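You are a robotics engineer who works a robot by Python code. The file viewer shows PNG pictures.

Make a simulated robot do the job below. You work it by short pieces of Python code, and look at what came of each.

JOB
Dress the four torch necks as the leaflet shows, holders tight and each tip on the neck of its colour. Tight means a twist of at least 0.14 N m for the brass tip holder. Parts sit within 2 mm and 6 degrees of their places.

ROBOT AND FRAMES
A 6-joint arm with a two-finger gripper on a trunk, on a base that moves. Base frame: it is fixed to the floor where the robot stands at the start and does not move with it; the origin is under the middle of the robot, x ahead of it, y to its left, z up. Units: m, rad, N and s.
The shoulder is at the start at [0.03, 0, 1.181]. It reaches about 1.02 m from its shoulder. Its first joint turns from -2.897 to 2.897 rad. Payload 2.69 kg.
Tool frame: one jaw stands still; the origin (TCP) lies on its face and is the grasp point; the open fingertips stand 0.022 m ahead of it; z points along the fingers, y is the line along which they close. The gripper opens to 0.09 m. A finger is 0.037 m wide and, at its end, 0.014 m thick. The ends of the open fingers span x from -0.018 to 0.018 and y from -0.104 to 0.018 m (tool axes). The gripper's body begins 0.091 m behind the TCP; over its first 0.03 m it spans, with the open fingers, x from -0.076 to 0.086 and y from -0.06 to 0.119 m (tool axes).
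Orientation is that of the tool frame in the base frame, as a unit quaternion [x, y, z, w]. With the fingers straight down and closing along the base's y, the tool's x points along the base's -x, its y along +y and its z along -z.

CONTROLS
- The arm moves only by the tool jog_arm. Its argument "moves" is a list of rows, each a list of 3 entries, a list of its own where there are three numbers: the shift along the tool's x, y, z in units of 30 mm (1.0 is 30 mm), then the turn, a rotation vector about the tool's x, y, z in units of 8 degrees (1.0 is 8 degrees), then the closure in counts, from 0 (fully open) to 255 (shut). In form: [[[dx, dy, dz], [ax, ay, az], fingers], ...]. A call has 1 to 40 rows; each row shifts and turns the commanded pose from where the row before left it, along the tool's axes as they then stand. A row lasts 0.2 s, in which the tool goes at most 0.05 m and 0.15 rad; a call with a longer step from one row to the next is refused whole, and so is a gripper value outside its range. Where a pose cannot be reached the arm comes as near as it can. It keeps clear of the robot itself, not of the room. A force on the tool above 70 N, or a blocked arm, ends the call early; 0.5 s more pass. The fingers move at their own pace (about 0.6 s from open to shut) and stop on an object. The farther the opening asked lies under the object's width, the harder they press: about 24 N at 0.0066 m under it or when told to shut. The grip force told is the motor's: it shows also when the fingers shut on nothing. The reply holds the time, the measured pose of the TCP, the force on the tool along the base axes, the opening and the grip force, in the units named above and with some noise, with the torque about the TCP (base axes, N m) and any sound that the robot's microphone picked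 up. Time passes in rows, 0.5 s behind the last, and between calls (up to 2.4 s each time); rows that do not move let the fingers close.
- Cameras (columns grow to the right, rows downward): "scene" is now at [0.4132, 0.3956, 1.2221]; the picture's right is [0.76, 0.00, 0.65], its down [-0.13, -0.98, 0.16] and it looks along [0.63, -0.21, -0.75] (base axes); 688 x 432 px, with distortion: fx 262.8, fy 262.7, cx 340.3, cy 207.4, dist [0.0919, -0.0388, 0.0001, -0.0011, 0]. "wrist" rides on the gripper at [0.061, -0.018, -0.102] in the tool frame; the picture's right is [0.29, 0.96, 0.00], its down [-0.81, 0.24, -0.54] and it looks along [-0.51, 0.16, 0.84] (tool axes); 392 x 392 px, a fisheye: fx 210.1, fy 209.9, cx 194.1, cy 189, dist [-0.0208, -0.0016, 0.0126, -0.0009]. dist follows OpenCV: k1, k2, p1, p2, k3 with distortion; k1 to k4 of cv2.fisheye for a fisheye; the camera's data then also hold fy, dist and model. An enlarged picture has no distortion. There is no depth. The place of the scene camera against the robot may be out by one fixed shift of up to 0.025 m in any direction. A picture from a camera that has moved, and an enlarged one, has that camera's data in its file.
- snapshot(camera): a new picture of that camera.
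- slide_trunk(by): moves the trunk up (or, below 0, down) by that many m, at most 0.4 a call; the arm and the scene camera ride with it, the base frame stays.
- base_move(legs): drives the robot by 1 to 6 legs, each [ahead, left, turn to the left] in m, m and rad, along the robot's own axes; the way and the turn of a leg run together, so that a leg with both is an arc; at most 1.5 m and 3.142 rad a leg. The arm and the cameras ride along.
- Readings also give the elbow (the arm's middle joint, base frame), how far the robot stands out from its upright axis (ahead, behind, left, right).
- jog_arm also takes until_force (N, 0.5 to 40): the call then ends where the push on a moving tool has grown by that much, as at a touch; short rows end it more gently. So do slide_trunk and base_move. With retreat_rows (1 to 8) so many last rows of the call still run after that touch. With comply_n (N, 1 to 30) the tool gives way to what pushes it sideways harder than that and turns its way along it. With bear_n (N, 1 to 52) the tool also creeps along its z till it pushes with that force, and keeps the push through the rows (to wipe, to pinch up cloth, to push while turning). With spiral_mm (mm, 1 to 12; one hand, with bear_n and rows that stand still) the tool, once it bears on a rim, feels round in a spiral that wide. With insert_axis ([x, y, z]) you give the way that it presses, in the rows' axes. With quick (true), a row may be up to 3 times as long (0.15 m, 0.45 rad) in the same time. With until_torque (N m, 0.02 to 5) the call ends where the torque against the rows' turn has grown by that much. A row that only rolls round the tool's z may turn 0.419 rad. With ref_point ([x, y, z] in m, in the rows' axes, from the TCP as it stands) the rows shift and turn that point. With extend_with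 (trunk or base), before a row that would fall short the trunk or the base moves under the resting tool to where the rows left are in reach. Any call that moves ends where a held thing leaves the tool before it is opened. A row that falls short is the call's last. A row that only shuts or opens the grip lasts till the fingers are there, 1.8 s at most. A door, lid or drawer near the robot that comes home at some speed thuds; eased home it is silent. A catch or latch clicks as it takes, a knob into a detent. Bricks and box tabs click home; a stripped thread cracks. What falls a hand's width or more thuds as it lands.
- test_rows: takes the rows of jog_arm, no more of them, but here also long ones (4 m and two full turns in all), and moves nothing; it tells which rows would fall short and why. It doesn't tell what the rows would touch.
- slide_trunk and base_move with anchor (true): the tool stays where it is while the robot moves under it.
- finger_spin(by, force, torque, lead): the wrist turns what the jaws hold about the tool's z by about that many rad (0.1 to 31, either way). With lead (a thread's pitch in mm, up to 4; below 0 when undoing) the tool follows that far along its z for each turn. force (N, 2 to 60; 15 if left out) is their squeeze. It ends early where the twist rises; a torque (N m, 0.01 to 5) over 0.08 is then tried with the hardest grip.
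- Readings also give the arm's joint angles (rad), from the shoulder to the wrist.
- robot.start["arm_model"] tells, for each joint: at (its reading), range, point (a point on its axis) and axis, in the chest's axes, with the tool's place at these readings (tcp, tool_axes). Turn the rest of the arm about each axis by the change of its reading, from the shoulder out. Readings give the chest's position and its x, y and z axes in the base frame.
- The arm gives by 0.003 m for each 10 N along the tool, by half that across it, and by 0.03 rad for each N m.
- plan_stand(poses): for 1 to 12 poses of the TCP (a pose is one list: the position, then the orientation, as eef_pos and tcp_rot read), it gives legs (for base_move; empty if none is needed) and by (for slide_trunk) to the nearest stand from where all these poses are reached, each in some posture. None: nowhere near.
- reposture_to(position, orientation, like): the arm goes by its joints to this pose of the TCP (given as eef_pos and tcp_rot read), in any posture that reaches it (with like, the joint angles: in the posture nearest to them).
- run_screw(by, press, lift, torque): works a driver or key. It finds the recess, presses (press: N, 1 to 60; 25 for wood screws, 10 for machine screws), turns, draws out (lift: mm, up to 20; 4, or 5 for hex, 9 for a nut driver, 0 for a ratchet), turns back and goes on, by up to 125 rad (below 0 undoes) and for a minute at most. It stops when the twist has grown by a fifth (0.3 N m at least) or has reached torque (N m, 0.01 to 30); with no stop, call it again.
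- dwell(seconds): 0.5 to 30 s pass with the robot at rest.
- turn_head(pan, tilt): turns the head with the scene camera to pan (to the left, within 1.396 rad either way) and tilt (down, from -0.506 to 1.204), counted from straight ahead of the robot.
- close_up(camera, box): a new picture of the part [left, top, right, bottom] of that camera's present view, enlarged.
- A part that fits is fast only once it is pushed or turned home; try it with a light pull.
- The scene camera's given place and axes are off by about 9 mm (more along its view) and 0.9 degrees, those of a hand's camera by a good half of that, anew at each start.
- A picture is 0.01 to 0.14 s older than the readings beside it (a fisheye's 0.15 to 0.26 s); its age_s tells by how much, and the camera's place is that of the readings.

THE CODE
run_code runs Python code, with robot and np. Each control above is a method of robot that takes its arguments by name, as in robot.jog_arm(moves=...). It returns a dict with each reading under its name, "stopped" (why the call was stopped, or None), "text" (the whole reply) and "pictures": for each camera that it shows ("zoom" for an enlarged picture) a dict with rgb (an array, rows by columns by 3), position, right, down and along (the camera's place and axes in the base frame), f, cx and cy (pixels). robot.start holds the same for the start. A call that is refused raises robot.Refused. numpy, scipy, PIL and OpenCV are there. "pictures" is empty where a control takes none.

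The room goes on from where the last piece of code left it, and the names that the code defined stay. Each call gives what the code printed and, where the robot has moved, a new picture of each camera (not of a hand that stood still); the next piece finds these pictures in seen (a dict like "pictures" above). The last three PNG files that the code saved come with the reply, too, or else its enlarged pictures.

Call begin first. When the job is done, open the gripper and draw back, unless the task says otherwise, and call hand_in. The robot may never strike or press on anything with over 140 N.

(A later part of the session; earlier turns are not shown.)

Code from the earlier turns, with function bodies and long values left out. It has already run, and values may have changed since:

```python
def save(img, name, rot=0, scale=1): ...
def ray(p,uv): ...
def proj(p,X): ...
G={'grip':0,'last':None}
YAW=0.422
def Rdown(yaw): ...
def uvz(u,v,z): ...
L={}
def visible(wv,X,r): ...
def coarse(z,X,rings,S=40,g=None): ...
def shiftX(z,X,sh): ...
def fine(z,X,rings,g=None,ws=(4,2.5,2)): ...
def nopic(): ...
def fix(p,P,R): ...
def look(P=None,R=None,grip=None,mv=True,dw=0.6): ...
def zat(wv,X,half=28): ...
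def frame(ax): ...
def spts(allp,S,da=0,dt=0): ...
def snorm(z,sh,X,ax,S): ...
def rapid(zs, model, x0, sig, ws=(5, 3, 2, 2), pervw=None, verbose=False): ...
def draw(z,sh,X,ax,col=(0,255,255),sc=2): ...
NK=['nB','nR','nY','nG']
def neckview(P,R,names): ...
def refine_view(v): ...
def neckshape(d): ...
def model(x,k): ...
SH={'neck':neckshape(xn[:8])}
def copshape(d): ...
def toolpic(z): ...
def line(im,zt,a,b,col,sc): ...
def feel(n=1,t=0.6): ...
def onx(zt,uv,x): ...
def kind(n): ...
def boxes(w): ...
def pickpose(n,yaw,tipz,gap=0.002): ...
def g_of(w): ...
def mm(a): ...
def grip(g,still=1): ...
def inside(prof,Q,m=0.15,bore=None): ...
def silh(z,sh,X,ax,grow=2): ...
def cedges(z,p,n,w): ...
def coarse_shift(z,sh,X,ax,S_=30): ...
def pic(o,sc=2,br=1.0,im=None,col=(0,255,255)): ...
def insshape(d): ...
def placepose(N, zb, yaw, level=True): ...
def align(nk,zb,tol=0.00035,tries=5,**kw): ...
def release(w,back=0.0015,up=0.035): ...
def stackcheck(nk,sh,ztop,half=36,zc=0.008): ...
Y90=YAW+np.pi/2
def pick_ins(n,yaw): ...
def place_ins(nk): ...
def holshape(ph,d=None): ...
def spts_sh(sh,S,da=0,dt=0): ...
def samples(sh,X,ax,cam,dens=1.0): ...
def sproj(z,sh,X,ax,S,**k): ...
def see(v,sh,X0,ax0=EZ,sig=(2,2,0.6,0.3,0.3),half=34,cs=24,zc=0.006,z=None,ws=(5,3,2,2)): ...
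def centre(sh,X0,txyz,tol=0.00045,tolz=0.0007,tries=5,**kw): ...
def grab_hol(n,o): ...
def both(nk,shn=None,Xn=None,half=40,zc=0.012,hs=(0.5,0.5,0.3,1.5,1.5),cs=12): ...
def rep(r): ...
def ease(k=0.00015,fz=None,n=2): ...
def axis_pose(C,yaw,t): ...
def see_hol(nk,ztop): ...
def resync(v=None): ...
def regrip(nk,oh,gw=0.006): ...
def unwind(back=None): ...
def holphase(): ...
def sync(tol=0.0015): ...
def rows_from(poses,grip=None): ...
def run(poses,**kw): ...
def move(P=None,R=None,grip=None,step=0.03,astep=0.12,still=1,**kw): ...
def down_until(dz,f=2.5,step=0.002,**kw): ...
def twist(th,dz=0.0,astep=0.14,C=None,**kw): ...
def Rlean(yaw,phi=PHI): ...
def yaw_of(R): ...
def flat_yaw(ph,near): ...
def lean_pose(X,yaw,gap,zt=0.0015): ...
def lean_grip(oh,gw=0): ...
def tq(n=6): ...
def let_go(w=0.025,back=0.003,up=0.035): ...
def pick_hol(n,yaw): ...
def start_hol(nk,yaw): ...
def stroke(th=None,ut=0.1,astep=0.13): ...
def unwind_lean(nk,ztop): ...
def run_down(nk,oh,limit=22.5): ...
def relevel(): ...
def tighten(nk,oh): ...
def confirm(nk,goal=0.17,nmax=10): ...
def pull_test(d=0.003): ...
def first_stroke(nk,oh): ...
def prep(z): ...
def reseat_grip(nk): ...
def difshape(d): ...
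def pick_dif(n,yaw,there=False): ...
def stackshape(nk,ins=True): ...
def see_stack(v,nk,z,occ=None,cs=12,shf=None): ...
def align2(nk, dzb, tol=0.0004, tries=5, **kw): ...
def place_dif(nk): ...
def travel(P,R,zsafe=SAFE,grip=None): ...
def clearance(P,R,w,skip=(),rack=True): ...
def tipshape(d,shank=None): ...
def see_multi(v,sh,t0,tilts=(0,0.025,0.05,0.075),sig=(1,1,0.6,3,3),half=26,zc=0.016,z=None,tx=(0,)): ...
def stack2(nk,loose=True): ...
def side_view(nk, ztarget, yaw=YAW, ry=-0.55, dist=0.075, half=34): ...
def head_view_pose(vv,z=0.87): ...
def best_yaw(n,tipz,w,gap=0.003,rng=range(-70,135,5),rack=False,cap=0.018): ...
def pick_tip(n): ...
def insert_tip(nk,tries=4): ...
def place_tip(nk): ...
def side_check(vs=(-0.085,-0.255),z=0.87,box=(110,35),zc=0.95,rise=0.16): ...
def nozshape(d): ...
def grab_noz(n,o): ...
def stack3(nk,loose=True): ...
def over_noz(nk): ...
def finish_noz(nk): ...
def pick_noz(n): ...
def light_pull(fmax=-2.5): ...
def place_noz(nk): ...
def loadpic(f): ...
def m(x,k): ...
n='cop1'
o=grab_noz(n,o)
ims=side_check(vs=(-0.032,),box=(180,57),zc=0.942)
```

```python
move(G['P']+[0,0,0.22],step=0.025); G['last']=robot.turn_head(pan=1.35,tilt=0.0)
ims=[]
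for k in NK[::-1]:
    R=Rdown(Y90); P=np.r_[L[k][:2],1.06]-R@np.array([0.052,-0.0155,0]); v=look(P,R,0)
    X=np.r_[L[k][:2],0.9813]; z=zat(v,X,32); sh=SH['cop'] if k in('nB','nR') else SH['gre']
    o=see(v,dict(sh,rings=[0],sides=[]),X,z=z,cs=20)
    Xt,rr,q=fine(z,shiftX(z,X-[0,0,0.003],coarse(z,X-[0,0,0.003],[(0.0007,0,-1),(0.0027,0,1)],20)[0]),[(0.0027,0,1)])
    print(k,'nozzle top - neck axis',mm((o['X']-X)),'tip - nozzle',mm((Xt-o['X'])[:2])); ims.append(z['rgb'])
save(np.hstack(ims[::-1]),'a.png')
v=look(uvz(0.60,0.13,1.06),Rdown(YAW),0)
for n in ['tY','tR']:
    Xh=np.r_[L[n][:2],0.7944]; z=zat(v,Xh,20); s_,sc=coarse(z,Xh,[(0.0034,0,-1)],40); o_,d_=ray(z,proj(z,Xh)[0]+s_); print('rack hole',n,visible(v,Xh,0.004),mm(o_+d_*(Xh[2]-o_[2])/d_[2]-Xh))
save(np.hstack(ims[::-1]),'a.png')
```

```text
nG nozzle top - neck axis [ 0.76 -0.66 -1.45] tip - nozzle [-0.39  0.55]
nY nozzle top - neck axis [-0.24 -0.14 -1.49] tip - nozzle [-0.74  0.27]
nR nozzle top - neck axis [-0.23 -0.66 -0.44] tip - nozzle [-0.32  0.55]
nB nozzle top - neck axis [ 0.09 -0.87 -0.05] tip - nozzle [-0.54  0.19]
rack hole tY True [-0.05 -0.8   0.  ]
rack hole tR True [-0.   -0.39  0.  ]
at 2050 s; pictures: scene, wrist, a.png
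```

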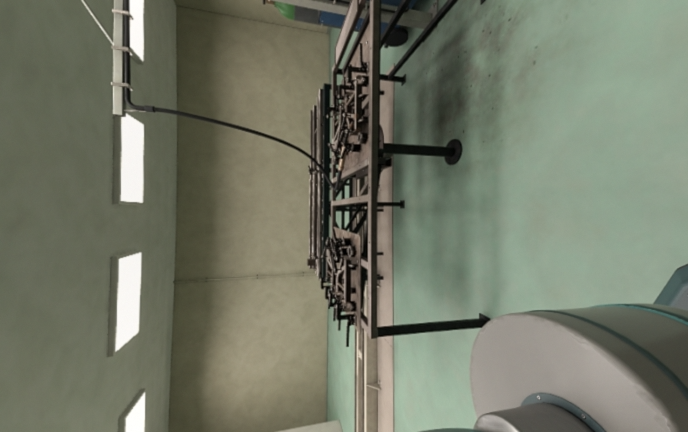

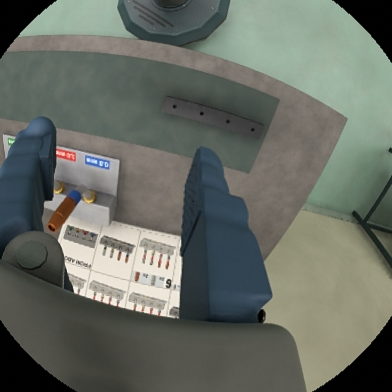

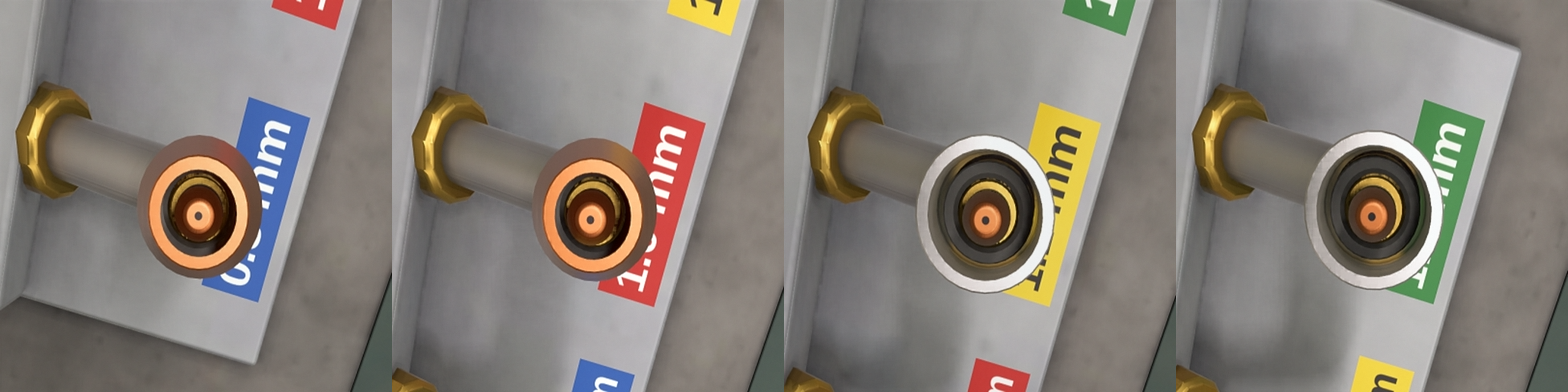

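```python
move(uvz(0.50,-0.20,1.13),Rdown(YAW),grip=0)
r=robot.turn_head(pan=-0.8,tilt=0.0); r=robot.dwell(seconds=2); print(r['eef_pos'],r['gripper_width'],r['mean force'],r.get('heard'))
```

```text
[0.5365, 0.0248, 1.1319] 0.0901 [0.05, 0.0, -0.05] None
at 2058 s; pictures: scene, wrist
```

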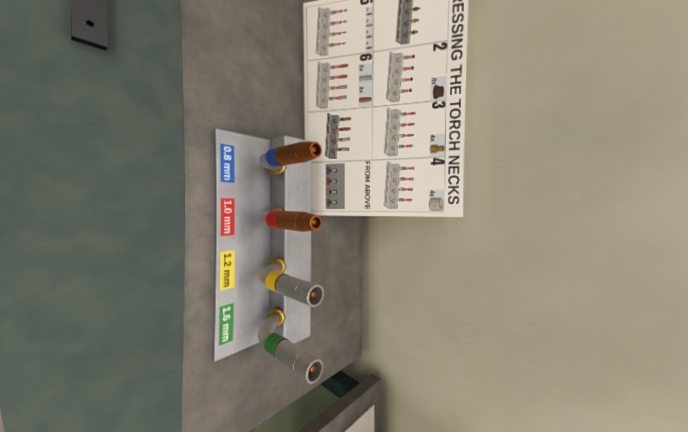

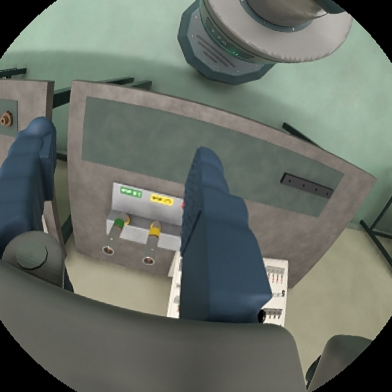

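Request:
hand_in()

```text
Handed in.
```

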